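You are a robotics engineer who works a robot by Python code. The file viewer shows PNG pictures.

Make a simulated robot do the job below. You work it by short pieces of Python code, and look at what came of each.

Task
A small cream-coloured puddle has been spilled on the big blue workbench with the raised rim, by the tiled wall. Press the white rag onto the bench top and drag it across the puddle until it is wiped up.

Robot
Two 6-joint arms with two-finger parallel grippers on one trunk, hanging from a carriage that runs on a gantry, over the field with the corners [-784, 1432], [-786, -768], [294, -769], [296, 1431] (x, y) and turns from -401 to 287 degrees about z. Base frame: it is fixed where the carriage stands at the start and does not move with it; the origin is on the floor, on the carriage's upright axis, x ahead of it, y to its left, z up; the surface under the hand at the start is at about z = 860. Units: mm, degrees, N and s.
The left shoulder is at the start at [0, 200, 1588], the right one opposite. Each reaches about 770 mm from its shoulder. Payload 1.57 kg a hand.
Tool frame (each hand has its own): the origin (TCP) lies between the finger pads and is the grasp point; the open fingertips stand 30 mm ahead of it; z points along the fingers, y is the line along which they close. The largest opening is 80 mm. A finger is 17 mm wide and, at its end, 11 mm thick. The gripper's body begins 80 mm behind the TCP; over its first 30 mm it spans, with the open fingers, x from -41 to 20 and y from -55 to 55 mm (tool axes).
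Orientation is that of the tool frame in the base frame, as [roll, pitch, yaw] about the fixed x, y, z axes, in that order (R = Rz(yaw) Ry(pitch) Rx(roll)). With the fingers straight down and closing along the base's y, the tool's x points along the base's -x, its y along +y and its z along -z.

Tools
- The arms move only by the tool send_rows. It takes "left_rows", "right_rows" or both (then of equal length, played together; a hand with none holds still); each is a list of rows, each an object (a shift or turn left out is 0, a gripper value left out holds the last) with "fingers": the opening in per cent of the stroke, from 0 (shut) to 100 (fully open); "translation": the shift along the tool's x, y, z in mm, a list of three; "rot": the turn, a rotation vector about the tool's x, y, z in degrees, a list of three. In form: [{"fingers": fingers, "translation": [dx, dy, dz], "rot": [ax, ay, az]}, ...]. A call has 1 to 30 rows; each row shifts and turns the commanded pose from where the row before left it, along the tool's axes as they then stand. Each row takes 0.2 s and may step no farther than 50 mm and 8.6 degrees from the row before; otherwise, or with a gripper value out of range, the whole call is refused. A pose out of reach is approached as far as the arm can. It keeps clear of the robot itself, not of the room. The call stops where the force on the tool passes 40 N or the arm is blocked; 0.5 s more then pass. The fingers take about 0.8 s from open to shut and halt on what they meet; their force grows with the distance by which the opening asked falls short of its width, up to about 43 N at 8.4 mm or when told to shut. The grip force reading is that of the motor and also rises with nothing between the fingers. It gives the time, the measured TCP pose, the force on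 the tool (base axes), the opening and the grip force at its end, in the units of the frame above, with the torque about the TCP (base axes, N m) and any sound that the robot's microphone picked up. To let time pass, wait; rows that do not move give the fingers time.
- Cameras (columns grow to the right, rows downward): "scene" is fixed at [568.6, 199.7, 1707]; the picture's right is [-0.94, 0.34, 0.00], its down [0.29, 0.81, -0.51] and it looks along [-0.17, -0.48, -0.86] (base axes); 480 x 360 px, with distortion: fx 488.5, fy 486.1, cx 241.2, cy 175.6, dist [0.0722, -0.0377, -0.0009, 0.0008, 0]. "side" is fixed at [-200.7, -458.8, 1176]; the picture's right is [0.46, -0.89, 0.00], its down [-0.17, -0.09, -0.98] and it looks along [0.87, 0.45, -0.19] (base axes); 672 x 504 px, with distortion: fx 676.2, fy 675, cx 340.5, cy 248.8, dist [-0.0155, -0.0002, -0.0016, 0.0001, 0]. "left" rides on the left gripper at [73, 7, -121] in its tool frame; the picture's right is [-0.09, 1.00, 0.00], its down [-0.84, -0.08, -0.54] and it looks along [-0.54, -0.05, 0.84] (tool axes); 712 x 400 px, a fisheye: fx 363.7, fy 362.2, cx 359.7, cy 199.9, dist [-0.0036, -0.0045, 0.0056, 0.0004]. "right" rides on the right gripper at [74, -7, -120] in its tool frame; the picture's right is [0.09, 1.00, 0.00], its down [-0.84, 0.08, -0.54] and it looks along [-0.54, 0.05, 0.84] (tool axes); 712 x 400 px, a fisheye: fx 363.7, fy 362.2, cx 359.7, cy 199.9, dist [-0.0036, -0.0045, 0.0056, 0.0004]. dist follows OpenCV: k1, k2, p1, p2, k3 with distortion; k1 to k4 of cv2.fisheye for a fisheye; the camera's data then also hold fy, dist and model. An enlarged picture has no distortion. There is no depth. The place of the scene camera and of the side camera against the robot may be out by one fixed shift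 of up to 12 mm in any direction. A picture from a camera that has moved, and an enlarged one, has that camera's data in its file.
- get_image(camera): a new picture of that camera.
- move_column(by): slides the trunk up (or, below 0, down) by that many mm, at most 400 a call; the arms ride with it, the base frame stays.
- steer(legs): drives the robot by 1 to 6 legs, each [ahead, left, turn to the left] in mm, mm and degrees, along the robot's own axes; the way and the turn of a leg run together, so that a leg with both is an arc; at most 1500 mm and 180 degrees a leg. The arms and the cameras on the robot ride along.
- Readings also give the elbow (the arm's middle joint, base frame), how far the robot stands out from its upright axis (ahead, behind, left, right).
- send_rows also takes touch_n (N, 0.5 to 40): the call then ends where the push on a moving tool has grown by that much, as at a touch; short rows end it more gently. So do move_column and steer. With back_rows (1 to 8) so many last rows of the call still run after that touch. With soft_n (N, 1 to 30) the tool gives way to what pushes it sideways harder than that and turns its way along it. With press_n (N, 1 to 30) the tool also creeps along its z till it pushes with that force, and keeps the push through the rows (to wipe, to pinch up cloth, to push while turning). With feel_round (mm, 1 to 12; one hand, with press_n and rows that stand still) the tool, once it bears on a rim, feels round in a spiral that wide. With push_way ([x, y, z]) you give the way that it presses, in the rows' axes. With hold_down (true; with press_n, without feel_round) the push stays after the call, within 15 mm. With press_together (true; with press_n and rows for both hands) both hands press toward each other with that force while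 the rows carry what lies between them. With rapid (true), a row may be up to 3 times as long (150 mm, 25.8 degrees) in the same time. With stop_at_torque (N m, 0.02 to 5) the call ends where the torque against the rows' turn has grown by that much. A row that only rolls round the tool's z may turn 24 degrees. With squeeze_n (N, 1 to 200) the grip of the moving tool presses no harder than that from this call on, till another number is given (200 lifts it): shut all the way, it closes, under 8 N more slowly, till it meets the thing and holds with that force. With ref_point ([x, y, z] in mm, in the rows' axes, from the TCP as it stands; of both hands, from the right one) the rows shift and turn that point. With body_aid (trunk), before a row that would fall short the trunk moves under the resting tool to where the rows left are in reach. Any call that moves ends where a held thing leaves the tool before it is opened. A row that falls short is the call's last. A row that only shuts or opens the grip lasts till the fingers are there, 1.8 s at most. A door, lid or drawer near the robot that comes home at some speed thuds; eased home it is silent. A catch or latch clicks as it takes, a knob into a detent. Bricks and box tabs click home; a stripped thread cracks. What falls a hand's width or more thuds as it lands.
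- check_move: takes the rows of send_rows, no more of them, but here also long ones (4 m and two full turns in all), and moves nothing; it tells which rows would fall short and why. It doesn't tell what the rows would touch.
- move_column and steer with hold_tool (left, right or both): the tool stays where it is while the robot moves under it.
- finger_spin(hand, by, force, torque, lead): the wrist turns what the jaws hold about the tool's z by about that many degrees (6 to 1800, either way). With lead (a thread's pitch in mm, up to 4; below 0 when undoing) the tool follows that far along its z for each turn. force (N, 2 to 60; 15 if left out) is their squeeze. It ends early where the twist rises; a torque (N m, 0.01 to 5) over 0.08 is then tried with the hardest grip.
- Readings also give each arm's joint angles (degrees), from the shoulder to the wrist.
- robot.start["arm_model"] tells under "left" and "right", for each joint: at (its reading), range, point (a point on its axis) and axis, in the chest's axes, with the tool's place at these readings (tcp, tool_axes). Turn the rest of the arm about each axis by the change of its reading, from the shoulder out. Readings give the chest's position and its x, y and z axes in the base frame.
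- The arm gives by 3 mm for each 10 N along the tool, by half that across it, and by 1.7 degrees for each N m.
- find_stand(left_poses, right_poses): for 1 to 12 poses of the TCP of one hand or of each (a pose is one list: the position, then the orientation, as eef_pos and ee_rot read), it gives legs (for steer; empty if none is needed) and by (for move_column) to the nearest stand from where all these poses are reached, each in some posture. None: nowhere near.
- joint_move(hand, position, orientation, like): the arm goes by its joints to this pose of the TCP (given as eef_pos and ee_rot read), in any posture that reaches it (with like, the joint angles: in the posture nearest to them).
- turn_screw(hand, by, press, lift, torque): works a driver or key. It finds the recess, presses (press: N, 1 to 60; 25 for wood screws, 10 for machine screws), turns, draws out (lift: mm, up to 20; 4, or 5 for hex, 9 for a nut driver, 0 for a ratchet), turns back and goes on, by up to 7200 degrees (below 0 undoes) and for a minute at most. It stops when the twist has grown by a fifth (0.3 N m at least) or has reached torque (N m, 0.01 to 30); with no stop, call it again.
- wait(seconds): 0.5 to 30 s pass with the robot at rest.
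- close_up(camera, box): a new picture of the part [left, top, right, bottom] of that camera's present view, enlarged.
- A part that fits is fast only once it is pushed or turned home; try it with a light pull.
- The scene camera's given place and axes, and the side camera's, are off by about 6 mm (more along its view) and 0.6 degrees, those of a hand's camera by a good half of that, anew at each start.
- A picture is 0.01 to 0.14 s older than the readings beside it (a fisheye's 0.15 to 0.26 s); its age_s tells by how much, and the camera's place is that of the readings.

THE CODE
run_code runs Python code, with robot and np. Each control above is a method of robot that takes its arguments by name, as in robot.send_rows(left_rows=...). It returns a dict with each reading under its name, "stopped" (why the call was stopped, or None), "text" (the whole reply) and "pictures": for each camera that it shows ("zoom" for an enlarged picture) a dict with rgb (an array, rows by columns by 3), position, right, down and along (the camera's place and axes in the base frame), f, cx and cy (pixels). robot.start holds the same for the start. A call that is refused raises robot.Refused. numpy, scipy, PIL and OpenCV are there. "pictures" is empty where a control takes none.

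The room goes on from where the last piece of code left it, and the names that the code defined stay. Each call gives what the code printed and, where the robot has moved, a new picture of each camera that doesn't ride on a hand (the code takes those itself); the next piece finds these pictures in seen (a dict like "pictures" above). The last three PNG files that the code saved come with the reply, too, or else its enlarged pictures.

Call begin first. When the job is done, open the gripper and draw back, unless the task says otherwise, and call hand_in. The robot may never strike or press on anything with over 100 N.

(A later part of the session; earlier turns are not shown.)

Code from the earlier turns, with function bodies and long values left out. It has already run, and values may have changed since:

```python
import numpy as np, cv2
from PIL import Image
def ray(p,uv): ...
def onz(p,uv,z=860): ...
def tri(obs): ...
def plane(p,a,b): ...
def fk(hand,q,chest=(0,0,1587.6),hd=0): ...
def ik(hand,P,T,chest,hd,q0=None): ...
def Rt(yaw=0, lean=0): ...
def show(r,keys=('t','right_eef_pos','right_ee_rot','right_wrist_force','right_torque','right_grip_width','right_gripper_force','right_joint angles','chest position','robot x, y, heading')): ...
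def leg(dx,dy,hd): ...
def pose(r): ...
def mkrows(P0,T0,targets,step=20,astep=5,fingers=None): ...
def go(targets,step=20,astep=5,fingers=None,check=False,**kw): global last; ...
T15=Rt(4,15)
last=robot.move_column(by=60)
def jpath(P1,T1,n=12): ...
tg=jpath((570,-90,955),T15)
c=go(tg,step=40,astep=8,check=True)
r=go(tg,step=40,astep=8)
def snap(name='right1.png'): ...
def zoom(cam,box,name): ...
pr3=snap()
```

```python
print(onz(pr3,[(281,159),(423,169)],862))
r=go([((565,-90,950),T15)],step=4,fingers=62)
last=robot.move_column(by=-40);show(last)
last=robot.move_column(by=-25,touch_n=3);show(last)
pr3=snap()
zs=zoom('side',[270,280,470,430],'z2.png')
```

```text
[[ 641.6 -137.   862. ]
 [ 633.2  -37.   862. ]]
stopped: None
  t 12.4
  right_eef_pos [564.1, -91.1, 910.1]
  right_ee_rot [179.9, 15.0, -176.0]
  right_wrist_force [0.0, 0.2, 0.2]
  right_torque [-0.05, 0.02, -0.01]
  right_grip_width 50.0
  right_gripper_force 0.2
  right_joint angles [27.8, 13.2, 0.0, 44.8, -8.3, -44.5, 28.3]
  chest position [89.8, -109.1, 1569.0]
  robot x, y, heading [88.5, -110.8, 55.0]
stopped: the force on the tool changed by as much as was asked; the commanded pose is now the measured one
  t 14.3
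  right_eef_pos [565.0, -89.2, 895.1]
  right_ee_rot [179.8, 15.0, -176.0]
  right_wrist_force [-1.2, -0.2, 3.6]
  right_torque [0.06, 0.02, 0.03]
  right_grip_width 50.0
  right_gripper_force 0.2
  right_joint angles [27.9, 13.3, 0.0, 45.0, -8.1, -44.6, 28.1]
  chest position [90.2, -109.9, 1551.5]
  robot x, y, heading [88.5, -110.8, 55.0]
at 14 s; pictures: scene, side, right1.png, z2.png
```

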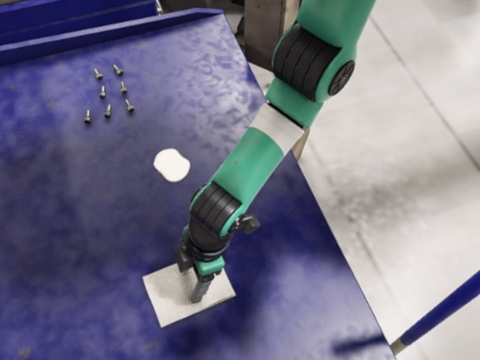

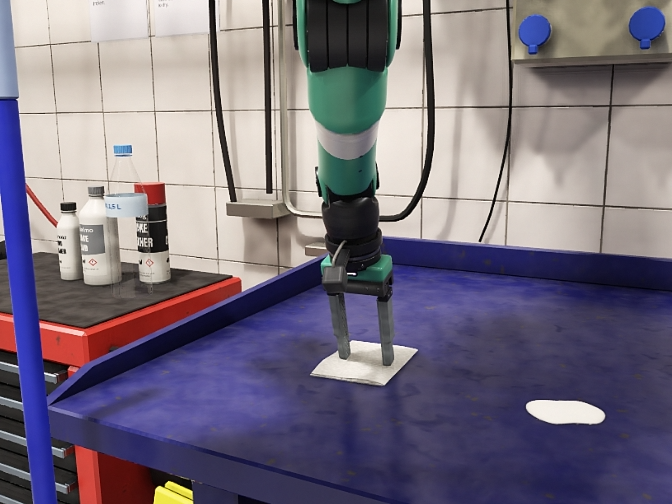

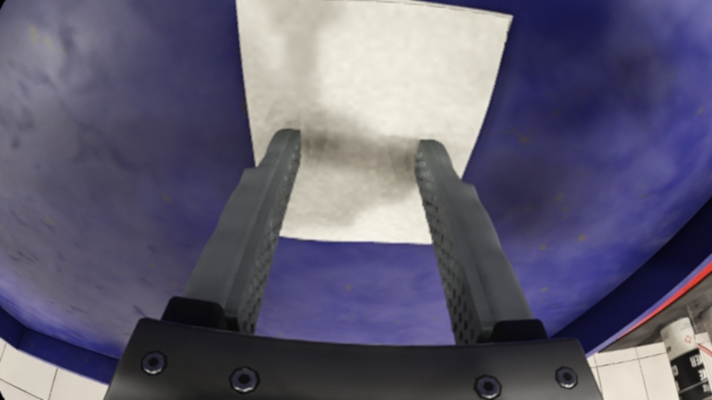

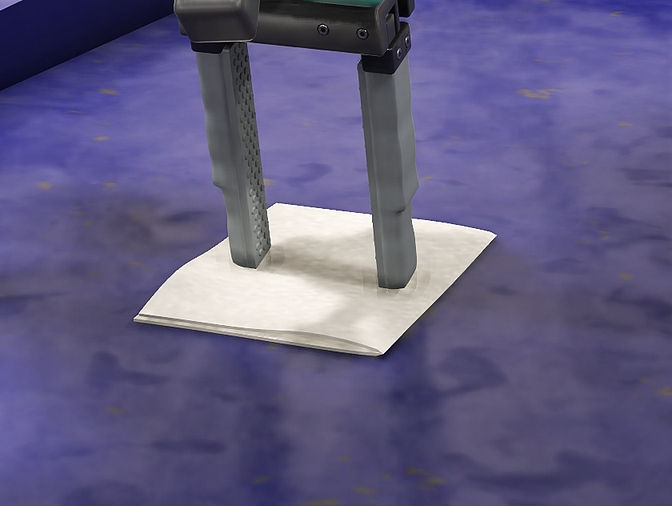

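```python
def drag(pts,step=6,press=8,T=None,pre=0,fingers=None,astep=3,**kw):
    global last
    P,T0=pose(last)
    rows=[{'translation':[0,0,0]} for _ in range(pre)]+mkrows(P,T0,[((x,y,P[2]),T) for x,y in pts],step,astep,fingers)
    way=[float(v) for v in T0.T@np.array([0,0,-1.])]
    last=robot.send_rows(right_rows=rows,press_n=press,push_way=way,**kw);return last
r=drag([(557,-129)],step=4,pre=4);print(r['text'])
pr3=snap()
zs=zoom('side',[290,280,490,430],'z2.png')
```

```text
t: 18.0
left_eef_pos: [168.6, 348.8, 983.7]
left_ee_rot: [-180.0, 0.2, -125.0]
left_wrist_force: [-0.5, 0.0, 0.7]
left_torque: [0.01, 0.0, -0.02]
left_grip_width: 80.2
left_gripper_force: 0.0
left_joint angles: [0.0, 47.7, 0.0, 6.9, 0.0, -54.6, 0.0]
left_elbow: [69.3, 209.6, 1373.4]
right_eef_pos: [558.9, -129.2, 893.8]
right_ee_rot: [179.7, 15.4, -175.9]
right_wrist_force: [-1.4, 2.2, 8.4]
right_torque: [0.13, 0.04, 0.0]
right_grip_width: 50.0
right_gripper_force: 0.1
right_joint angles: [35.1, 7.6, 0.0, 53.2, -5.3, -46.1, 19.1]
right_elbow: [324.1, -198.2, 1253.6]
right joints allow a turn about the tool's z of: [150.0, -190.0]
trunk travel left (down, up): [-550.0, 86.0]
robot x, y, heading: [88.5, -110.8, 55.0]
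stands out: [461.0, 94.0, 263.0, 430.0]
chest position: [90.2, -109.7, 1551.4]
chest axes: [[0.5736, 0.8192, 0.0004], [-0.8192, 0.5736, -0.0002], [-0.0004, -0.0003, 1.0]]
at 18 s; pictures: scene, side, right1.png, z2.png
```

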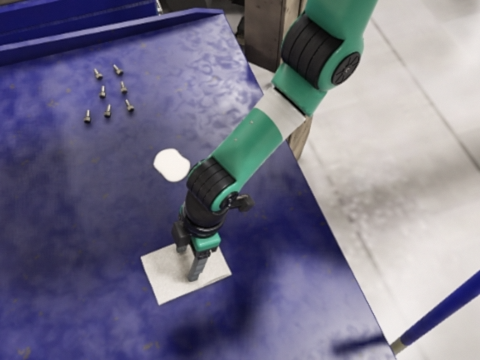

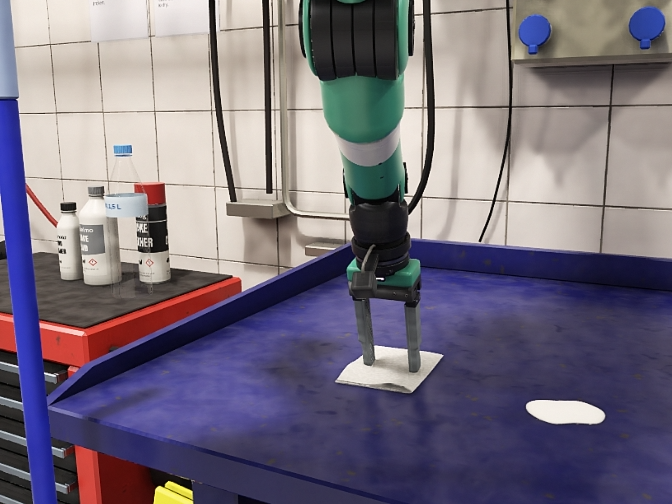

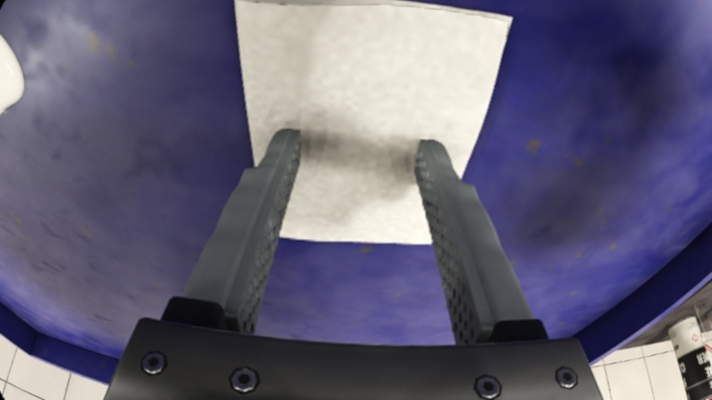

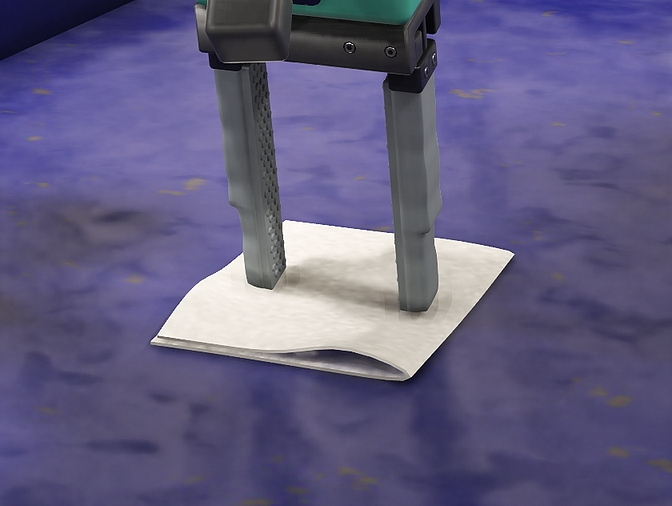

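```python
r=drag([(522,-235)],step=6);show(r)
pr3=snap()
zs=zoom('side',[400,300,640,480],'z2.png')
```

```text
stopped: None
  t 22.3
  right_eef_pos [520.9, -235.0, 894.0]
  right_ee_rot [179.7, 15.3, -176.1]
  right_wrist_force [0.0, 0.7, 6.2]
  right_torque [0.16, 0.01, -0.02]
  right_grip_width 49.9
  right_gripper_force 0.0
  right_joint angles [59.6, -3.7, 0.0, 67.1, 3.4, -48.4, -10.4]
  chest position [90.2, -109.9, 1551.4]
  robot x, y, heading [88.5, -110.8, 55.0]
at 22 s; pictures: scene, side, right1.png, z2.png
```

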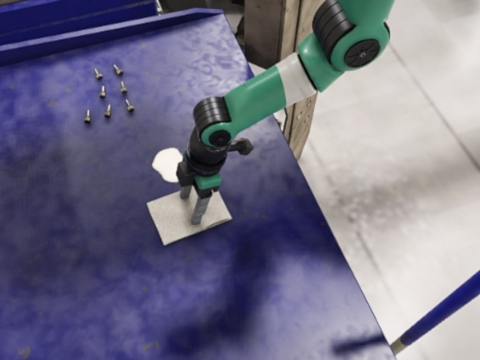

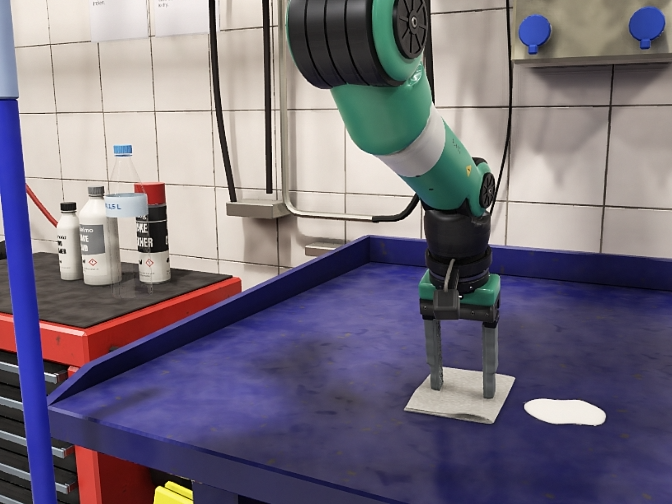

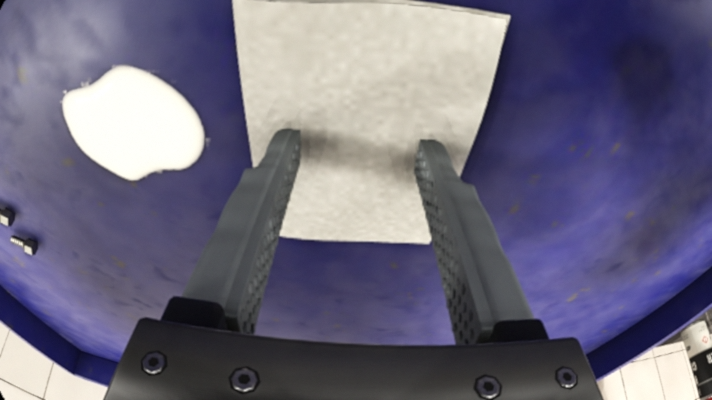

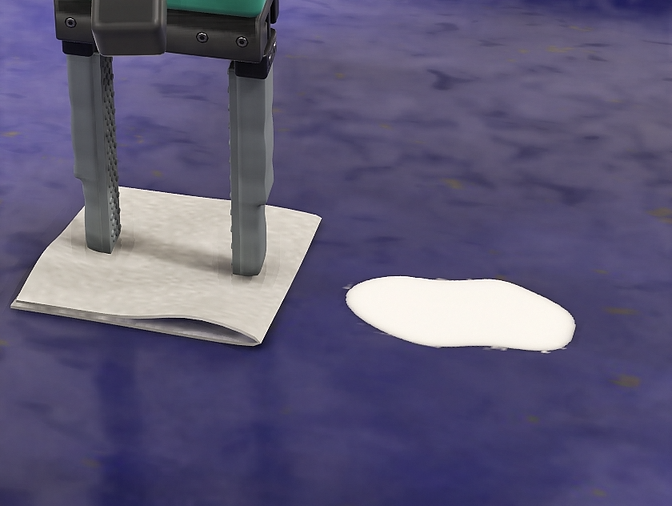

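```python
print(onz(pr3,[(63,100),(205,140),(122,66),(134,180),(30,246),(5,216)],860))
print(onz(pr3,[(232,0),(510,15),(280,237),(430,244)],863))
r=drag([(521,-322)],step=3);show(r)
pr3=snap()
zs=zoom('side',[432,300,672,480],'z2.png')
```

```text
[[ 513.5 -395.8  860. ]
 [ 533.8 -311.1  860. ]
 [ 493.5 -349.2  860. ]
 [ 569.9 -363.7  860. ]
 [ 690.9 -544.6  860. ]
 [ 643.6 -548.3  860. ]]
[[ 461.8 -292.8  863. ]
 [ 450.  -192.3  863. ]
 [ 602.5 -272.9  863. ]
 [ 593.  -181.5  863. ]]
stopped: None
  t 28.8
  right_eef_pos [519.6, -322.1, 894.1]
  right_ee_rot [179.7, 15.2, -176.1]
  right_wrist_force [-0.4, 2.2, 6.8]
  right_torque [0.11, 0.0, 0.01]
  right_grip_width 49.9
  right_gripper_force 0.0
  right_joint angles [81.7, 0.9, 0.0, 61.9, 10.3, -50.4, -36.3]
  chest position [90.3, -109.8, 1551.4]
  robot x, y, heading [88.5, -110.8, 55.0]
at 29 s; pictures: scene, side, right1.png, z2.png
```

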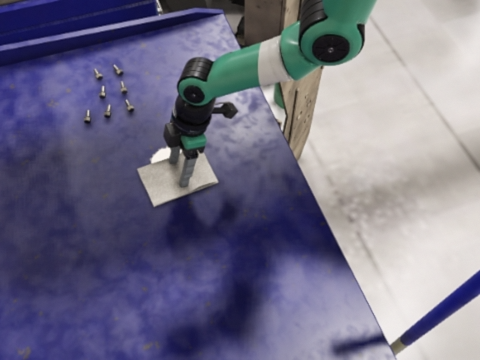

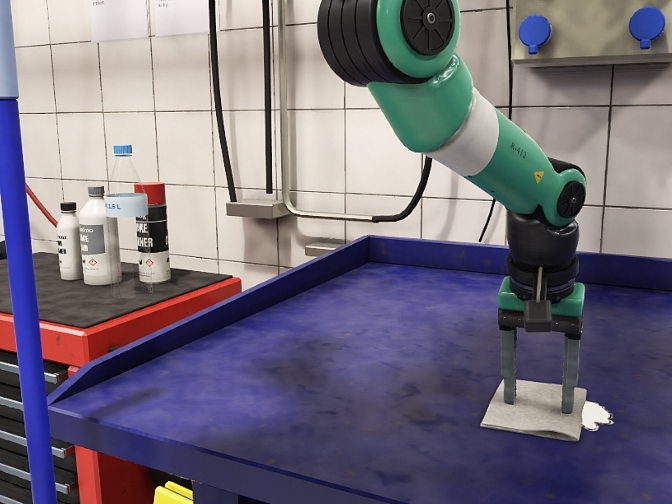

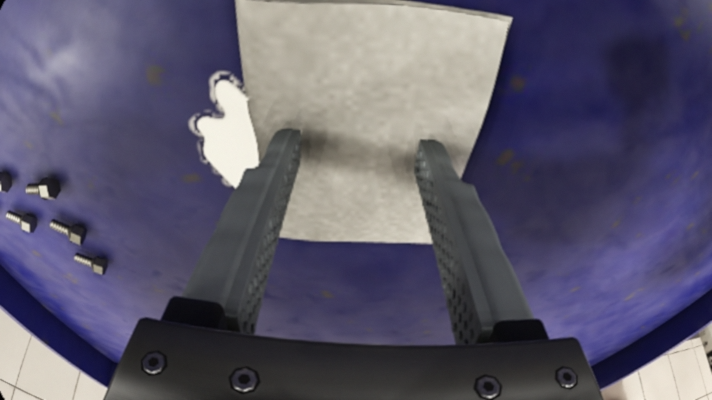

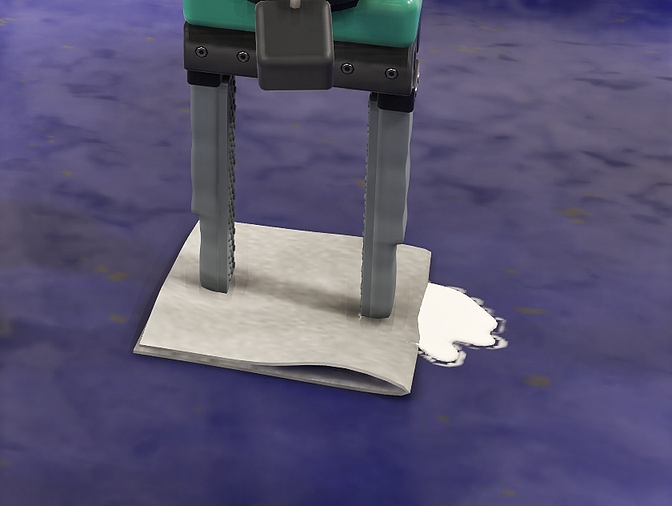

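```python
print(onz(pr3,[(190,123),(222,72),(228,188),(50,187),(76,233),(98,265)],860))
r=drag([(521,-405)],step=3);show(r)
pr3=snap()
zs=zoom('side',[472,330,672,480],'z2.png')
zc=zoom('scene',[100,100,240,205],'z1.png')
```

```text
[[ 522.2 -404.   860. ]
 [ 493.4 -385.4  860. ]
 [ 564.7 -388.7  860. ]
 [ 586.8 -533.2  860. ]
 [ 641.7 -536.   860. ]
 [ 690.8 -536.2  860. ]]
stopped: None
  t 34.8
  right_eef_pos [523.2, -406.9, 893.9]
  right_ee_rot [179.6, 15.0, -176.0]
  right_wrist_force [-0.3, 2.7, 7.3]
  right_torque [0.16, 0.0, -0.01]
  right_grip_width 49.9
  right_gripper_force 0.5
  right_joint angles [96.9, 12.6, 0.0, 46.0, 14.6, -49.1, -54.5]
  chest position [90.2, -109.9, 1551.4]
  robot x, y, heading [88.5, -110.8, 55.0]
at 35 s; pictures: scene, side, right1.png, z2.png, z1.png
```

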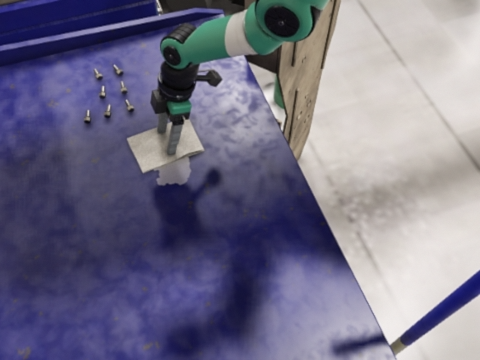

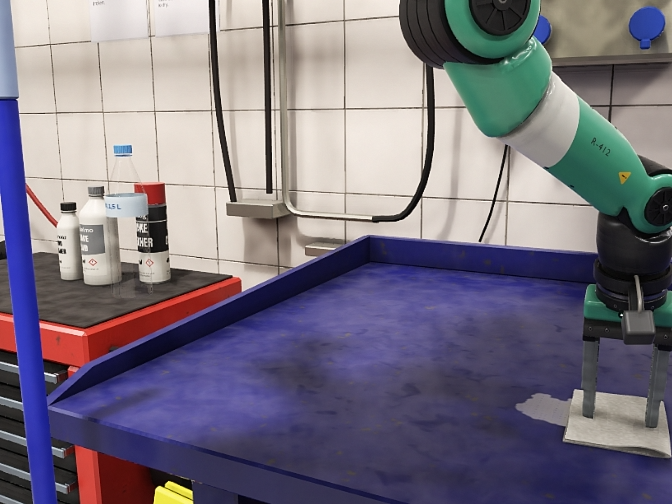

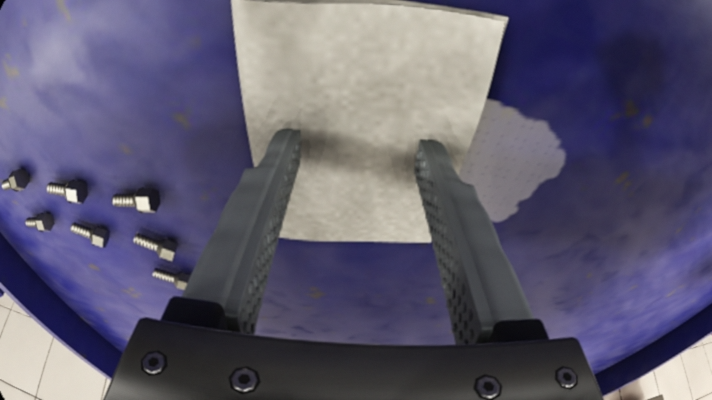

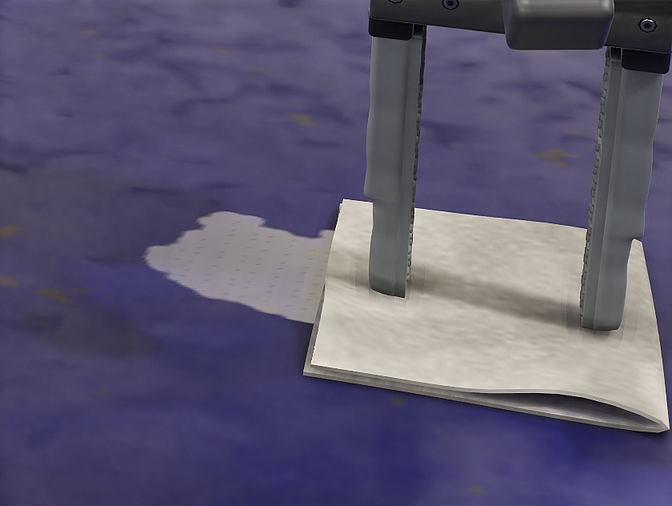

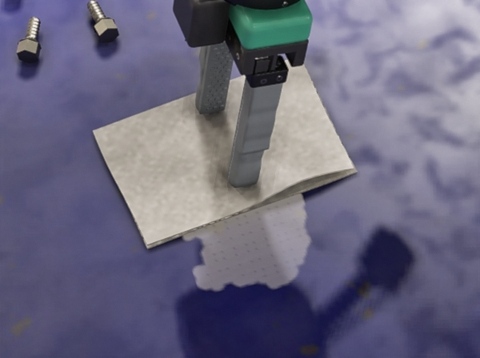

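```python
print(onz(pr3,[(490,99),(566,155),(497,222)],860))
r=drag([(523,-240)],step=6,press=10);show(r)
pr3=snap()
zs=zoom('side',[472,330,672,480],'z2.png')
zc=zoom('scene',[110,115,250,220],'z1.png')
```

```text
[[ 491.6 -355.7  860. ]
 [ 512.1 -301.2  860. ]
 [ 570.2 -316.4  860. ]]
stopped: None
  t 40.9
  right_eef_pos [523.7, -243.6, 894.7]
  right_ee_rot [179.9, 15.2, -176.0]
  right_wrist_force [-0.4, -2.5, 9.0]
  right_torque [0.08, -0.01, -0.01]
  right_grip_width 49.9
  right_gripper_force 0.1
  right_joint angles [61.3, -3.2, 0.0, 66.5, 3.6, -48.4, -12.3]
  chest position [90.3, -110.3, 1551.4]
  robot x, y, heading [88.5, -110.8, 55.0]
at 41 s; pictures: scene, side, right1.png, z2.png, z1.png
```

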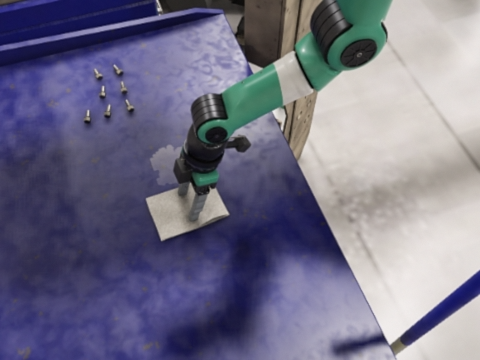

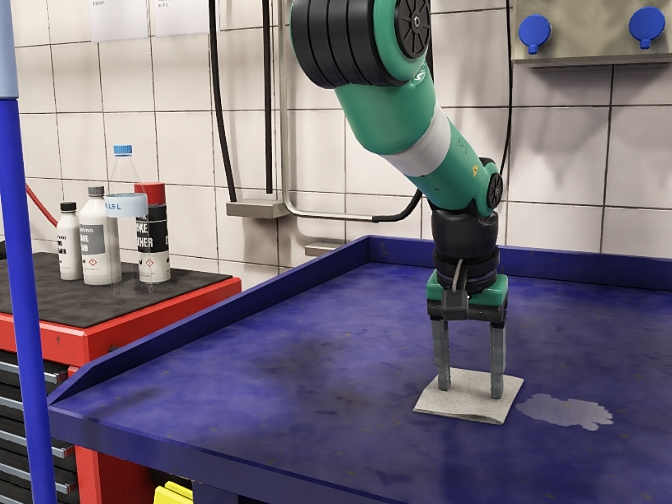

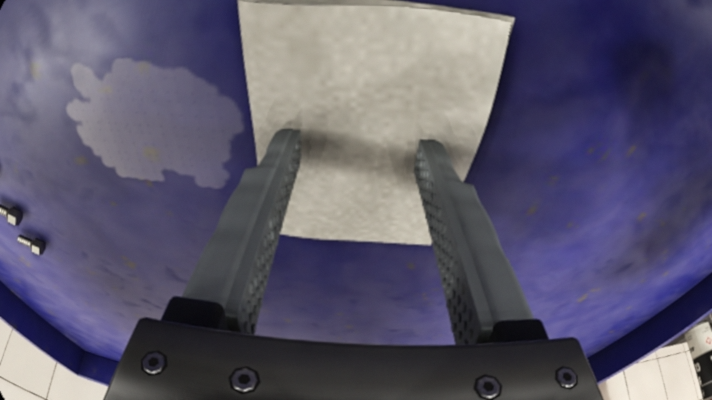

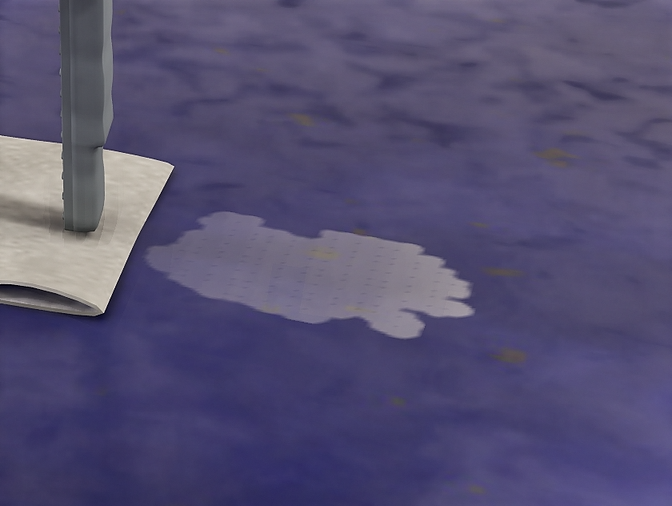

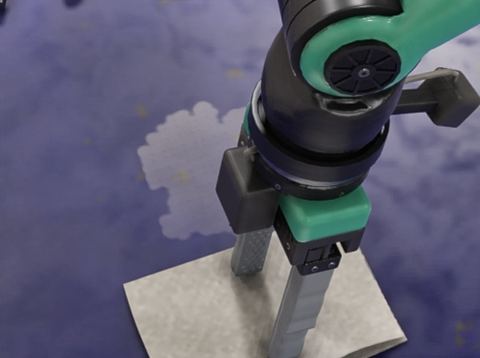

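```python
print(onz(pr3,[(67,108),(72,66),(244,125),(215,188),(122,58),(125,178)],860))
for pts in ([(510,-290),(510,-420)],[(535,-400),(535,-275)],[(523,-300),(523,-420)],[(523,-240)]):
    r=drag(pts,step=8,press=10);print(r['stopped'],r['right_eef_pos'],r['right_ee_rot'],r['right_wrist_force'])
    if r['stopped']: break
pr3=snap()
zs=zoom('side',[472,330,672,480],'z2.png')
```

```text
[[ 520.4 -405.7  860. ]
 [ 494.3 -391.6  860. ]
 [ 523.2 -300.1  860. ]
 [ 569.1 -320.1  860. ]
 [ 490.6 -358.5  860. ]
 [ 570.7 -380.5  860. ]]
None [510.8, -416.8, 893.4] [179.6, 15.0, -176.2] [0.4, 2.7, 8.8]
None [534.5, -278.0, 894.2] [180.0, 15.2, -176.0] [0.4, -2.7, 11.0]
None [523.5, -417.1, 893.9] [179.5, 15.1, -176.1] [0.3, 2.9, 8.9]
None [523.6, -242.7, 894.1] [-180.0, 15.3, -175.9] [0.6, -3.1, 11.4]
at 60 s; pictures: scene, side, right1.png, z2.png
```

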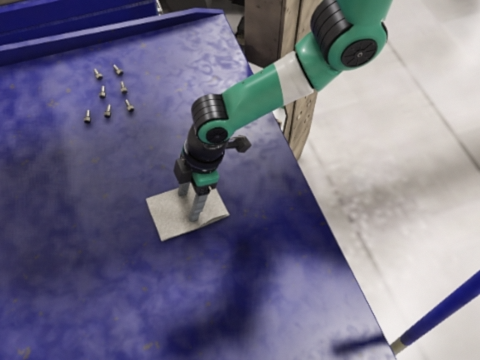

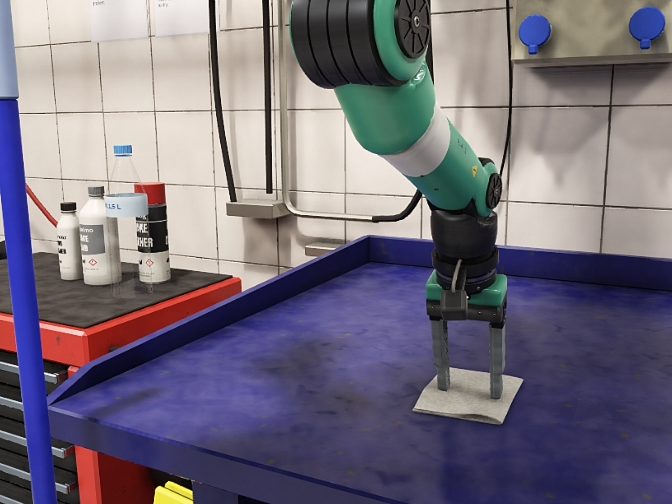

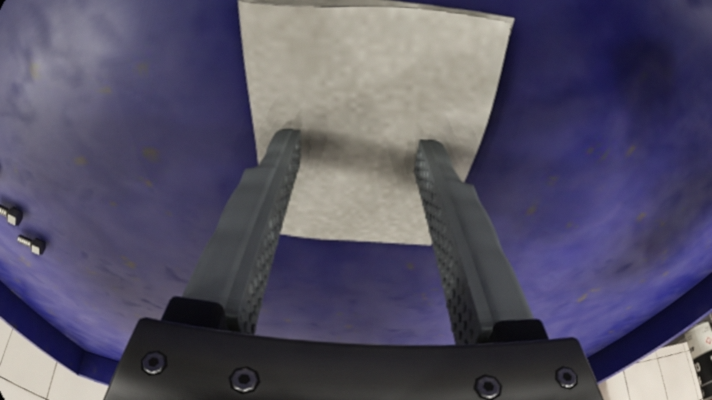

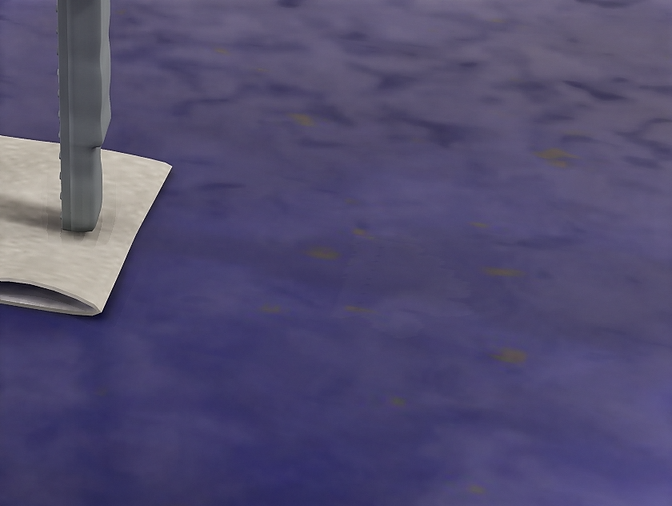

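```python
for pts in ([(512,-300),(512,-425)],[(532,-410),(532,-300)],[(521,-320),(521,-425)],[(523,-240)]):
    r=drag(pts,step=8,press=10);print(r['stopped'],r['right_eef_pos'],r['right_ee_rot'],r['right_wrist_force'])
    if r['stopped']: break
pr3=snap()
zs2=zoom('side',[472,330,672,480],'z2.png')
def enh(a,k=4):
    a=a.astype(float);m=np.median(a.reshape(-1,3),0);return np.clip((a-m)*k+110,0,255).astype(np.uint8)
Image.fromarray(np.vstack([enh(zs['rgb'][170:400,120:560]),enh(zs2['rgb'][170:400,120:560])])).resize((880,920)).save('z1.png')
```

```text
None [511.7, -420.2, 893.3] [179.6, 15.2, -176.2] [0.9, 2.5, 8.1]
None [533.7, -307.1, 893.8] [180.0, 15.3, -176.1] [0.1, -2.9, 11.7]
None [519.8, -421.2, 894.0] [179.6, 15.2, -176.0] [0.9, 3.1, 11.3]
None [525.5, -241.6, 893.9] [180.0, 15.2, -176.0] [0.2, -3.0, 9.0]
at 78 s; pictures: scene, side, right1.png, z2.png, z1.png
```

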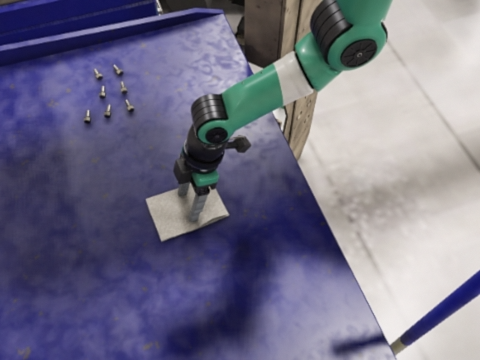

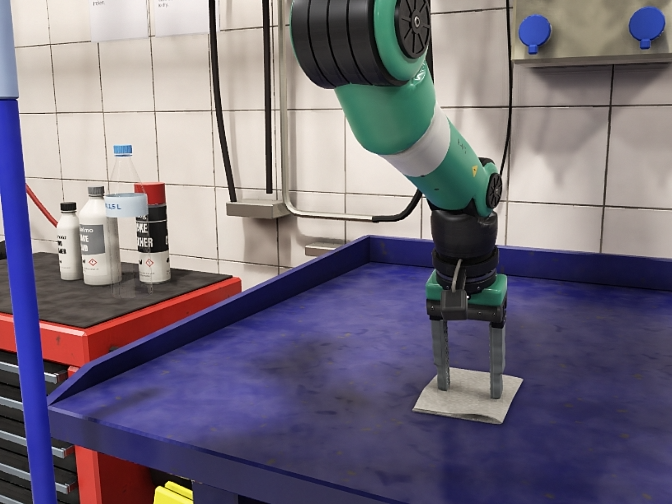

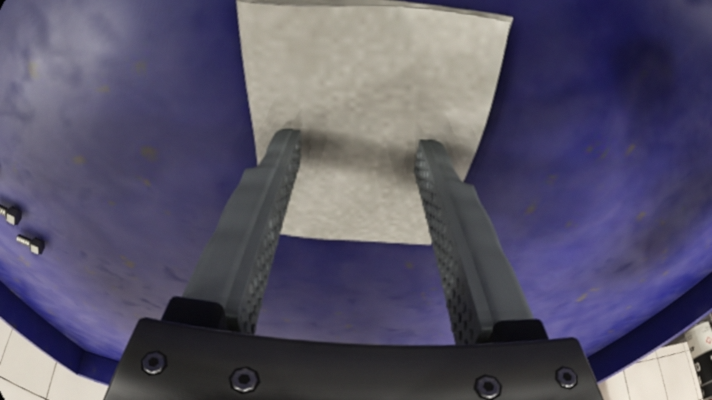

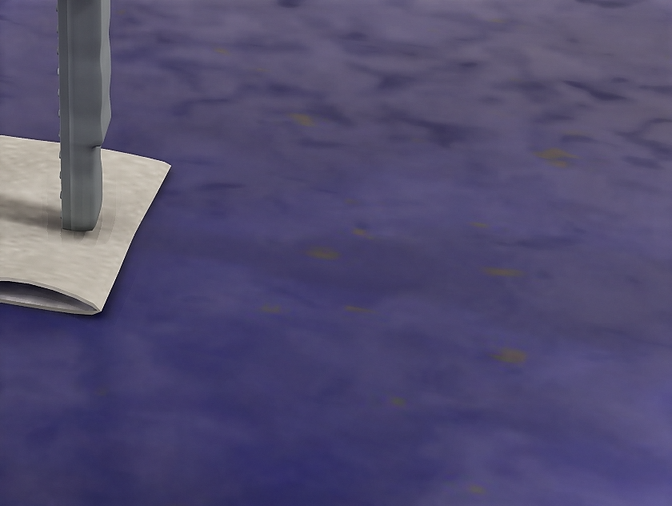

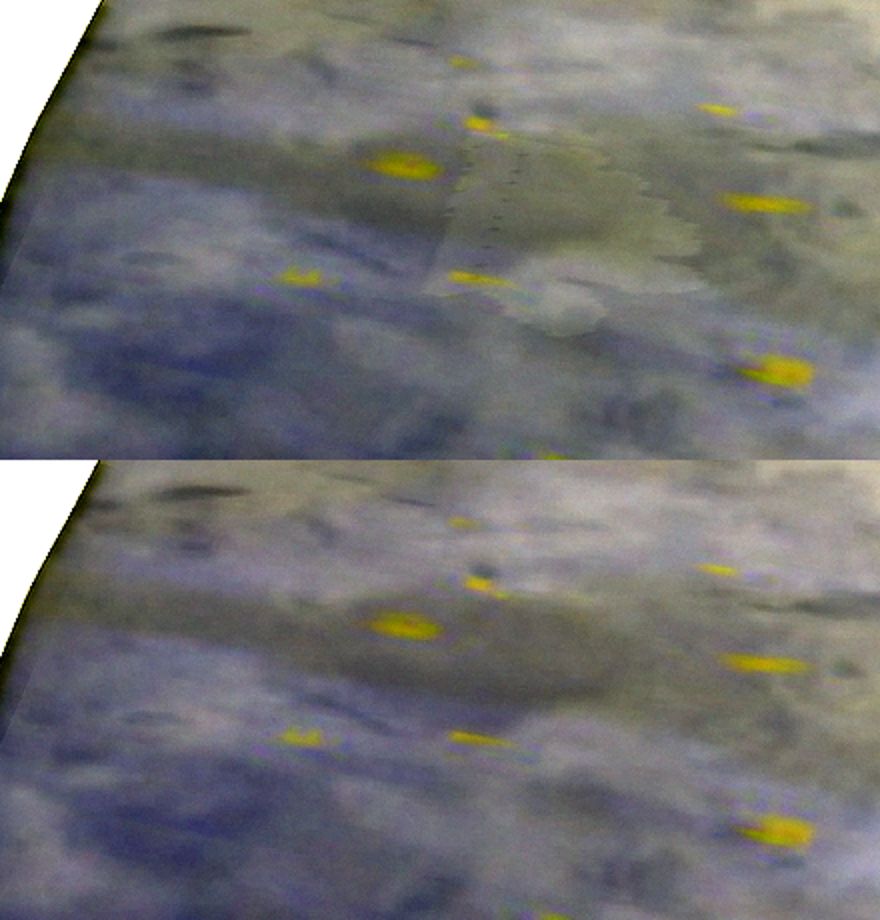

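```python
r=drag([(565,-88)],step=7,press=7);show(r)
if not r['stopped']:
    P,T=pose(last)
    r=go([(P+[0,0,12],T)],step=3);show(r)
    last=robot.move_column(by=70);show(last)
    last=robot.send_rows(right_rows=[{'fingers':100}]);show(last)
pr3=snap()
zs2=zoom('side',[290,290,672,480],'z2.png')
```

```text
stopped: None
  t 83.5
  right_eef_pos [563.4, -89.6, 893.5]
  right_ee_rot [179.9, 15.1, -176.0]
  right_wrist_force [-0.4, -2.1, 8.4]
  right_torque [0.09, 0.02, 0.04]
  right_grip_width 49.9
  right_gripper_force 0.1
  right_joint angles [27.4, 12.6, 0.0, 46.0, -8.4, -45.0, 28.9]
  chest position [90.2, -110.1, 1551.4]
  robot x, y, heading [88.5, -110.8, 55.0]
stopped: None
  t 84.6
  right_eef_pos [563.2, -88.5, 903.9]
  right_ee_rot [179.9, 15.0, -176.1]
  right_wrist_force [-0.1, 0.0, 0.8]
  right_torque [0.0, 0.02, 0.02]
  right_grip_width 50.1
  right_gripper_force 0.0
  right_joint angles [27.2, 10.6, 0.0, 52.1, -7.8, -49.2, 28.2]
  chest position [90.0, -109.9, 1551.4]
  robot x, y, heading [88.5, -110.8, 55.0]
stopped: None
  t 86.0
  right_eef_pos [561.9, -88.1, 972.0]
  right_ee_rot [179.9, 15.0, -176.1]
  right_wrist_force [0.1, 0.0, 0.7]
  right_torque [0.01, 0.04, 0.02]
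  right_grip_width 50.1
  right_gripper_force 0.0
  right_joint angles [27.2, 10.5, 0.0, 52.4, -7.8, -49.3, 28.1]
  chest position [89.6, -108.8, 1618.9]
  robot x, y, heading [88.5, -110.8, 55.0]
stopped: None
  t 86.8
  right_eef_pos [561.9, -88.1, 974.2]
  right_ee_rot [179.9, 15.0, -176.1]
  right_wrist_force [-0.6, 0.1, -0.3]
  right_torque [0.0, -0.02, 0.01]
  right_grip_width 79.9
  right_gripper_force 0.0
  right_joint angles [27.2, 10.3, 0.0, 52.9, -7.8, -49.7, 28.0]
  chest position [89.6, -108.8, 1618.9]
  robot x, y, heading [88.5, -110.8, 55.0]
at 87 s; pictures: scene, side, right1.png, z2.png
```

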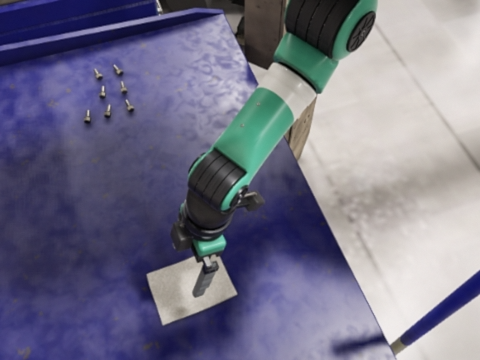

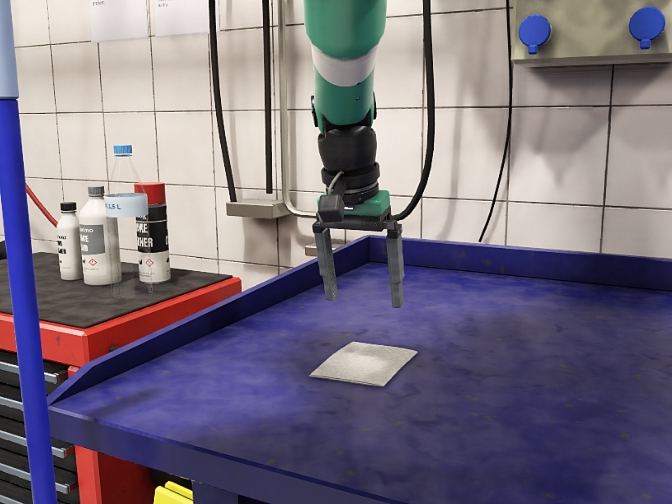

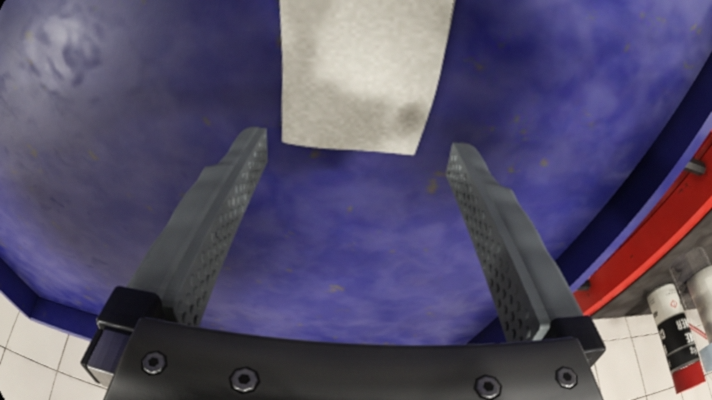

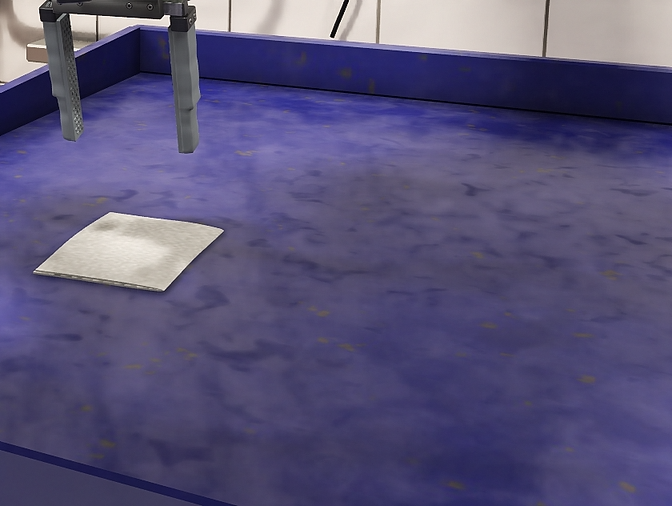

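```python
last=robot.move_column(by=12)
tg=jpath((545,-150,1050),Rt(4,35),n=8)
c=go(tg,step=30,astep=6,check=True);print(c['text'])
if 'every row' in c['text']:
    r=go(tg,step=30,astep=6);show(r)
last=robot.wait(seconds=2);show(last)
za=zoom('side',[440,335,672,480],'z2.png')
zb=zoom('scene',[70,50,270,240],'z1.png')
```

```text
[ 33.3 -14.2   0.   88.2 -15.3 -41.4  26.3] 2.6296287805249807e-13
every row is in reach
stopped: None
  t 89.8
  right_eef_pos [545.6, -149.7, 1048.9]
  right_ee_rot [-179.8, 35.1, -175.5]
  right_wrist_force [-1.3, -0.3, -0.2]
  right_torque [0.0, -0.01, -0.01]
  right_grip_width 79.9
  right_gripper_force 0.1
  right_joint angles [33.3, -13.9, 0.0, 87.5, -15.3, -40.7, 26.0]
  chest position [90.1, -109.3, 1632.7]
  robot x, y, heading [88.5, -110.8, 55.0]
stopped: None
  t 91.8
  right_eef_pos [545.4, -149.8, 1048.6]
  right_ee_rot [-179.7, 35.1, -175.4]
  right_wrist_force [0.5, -0.3, 0.1]
  right_torque [0.04, 0.02, 0.02]
  right_grip_width 79.9
  right_gripper_force 0.2
  right_joint angles [33.2, -13.9, 0.0, 87.4, -15.5, -40.7, 26.2]
  chest position [90.1, -109.3, 1632.7]
  robot x, y, heading [88.5, -110.8, 55.0]
at 92 s; pictures: scene, side, z2.png, z1.png
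```

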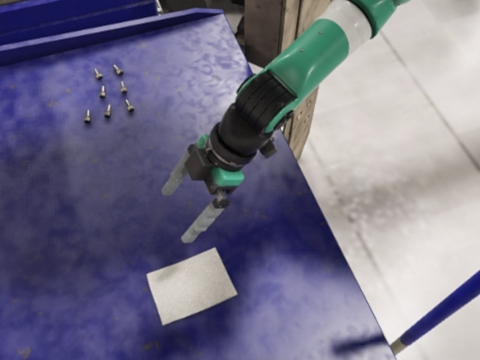

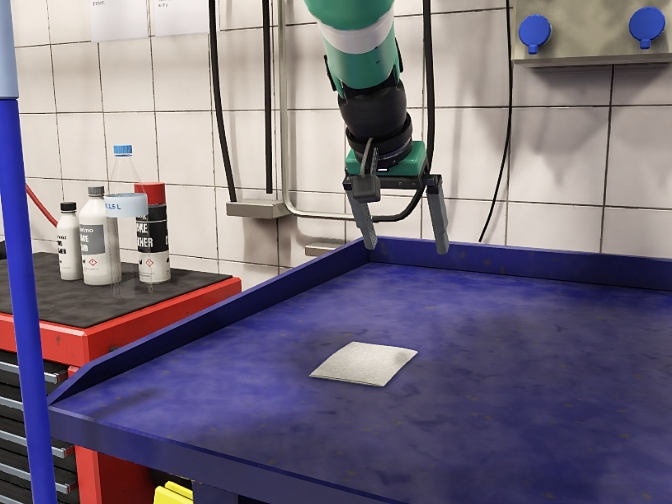

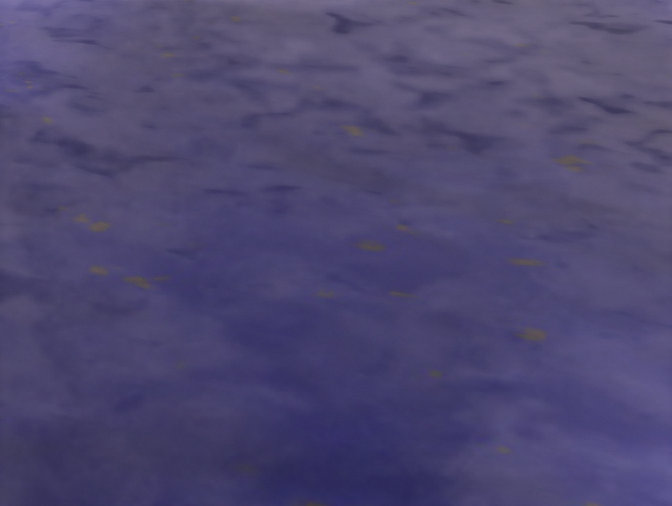

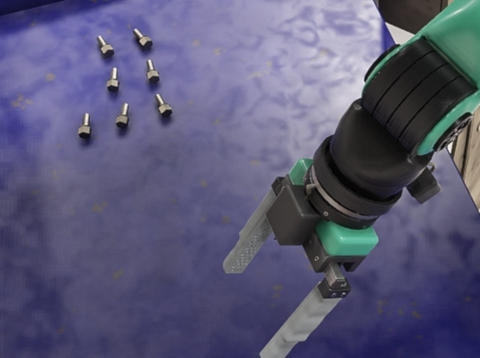

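Request:
hand_in()

```text
Handed in.
```

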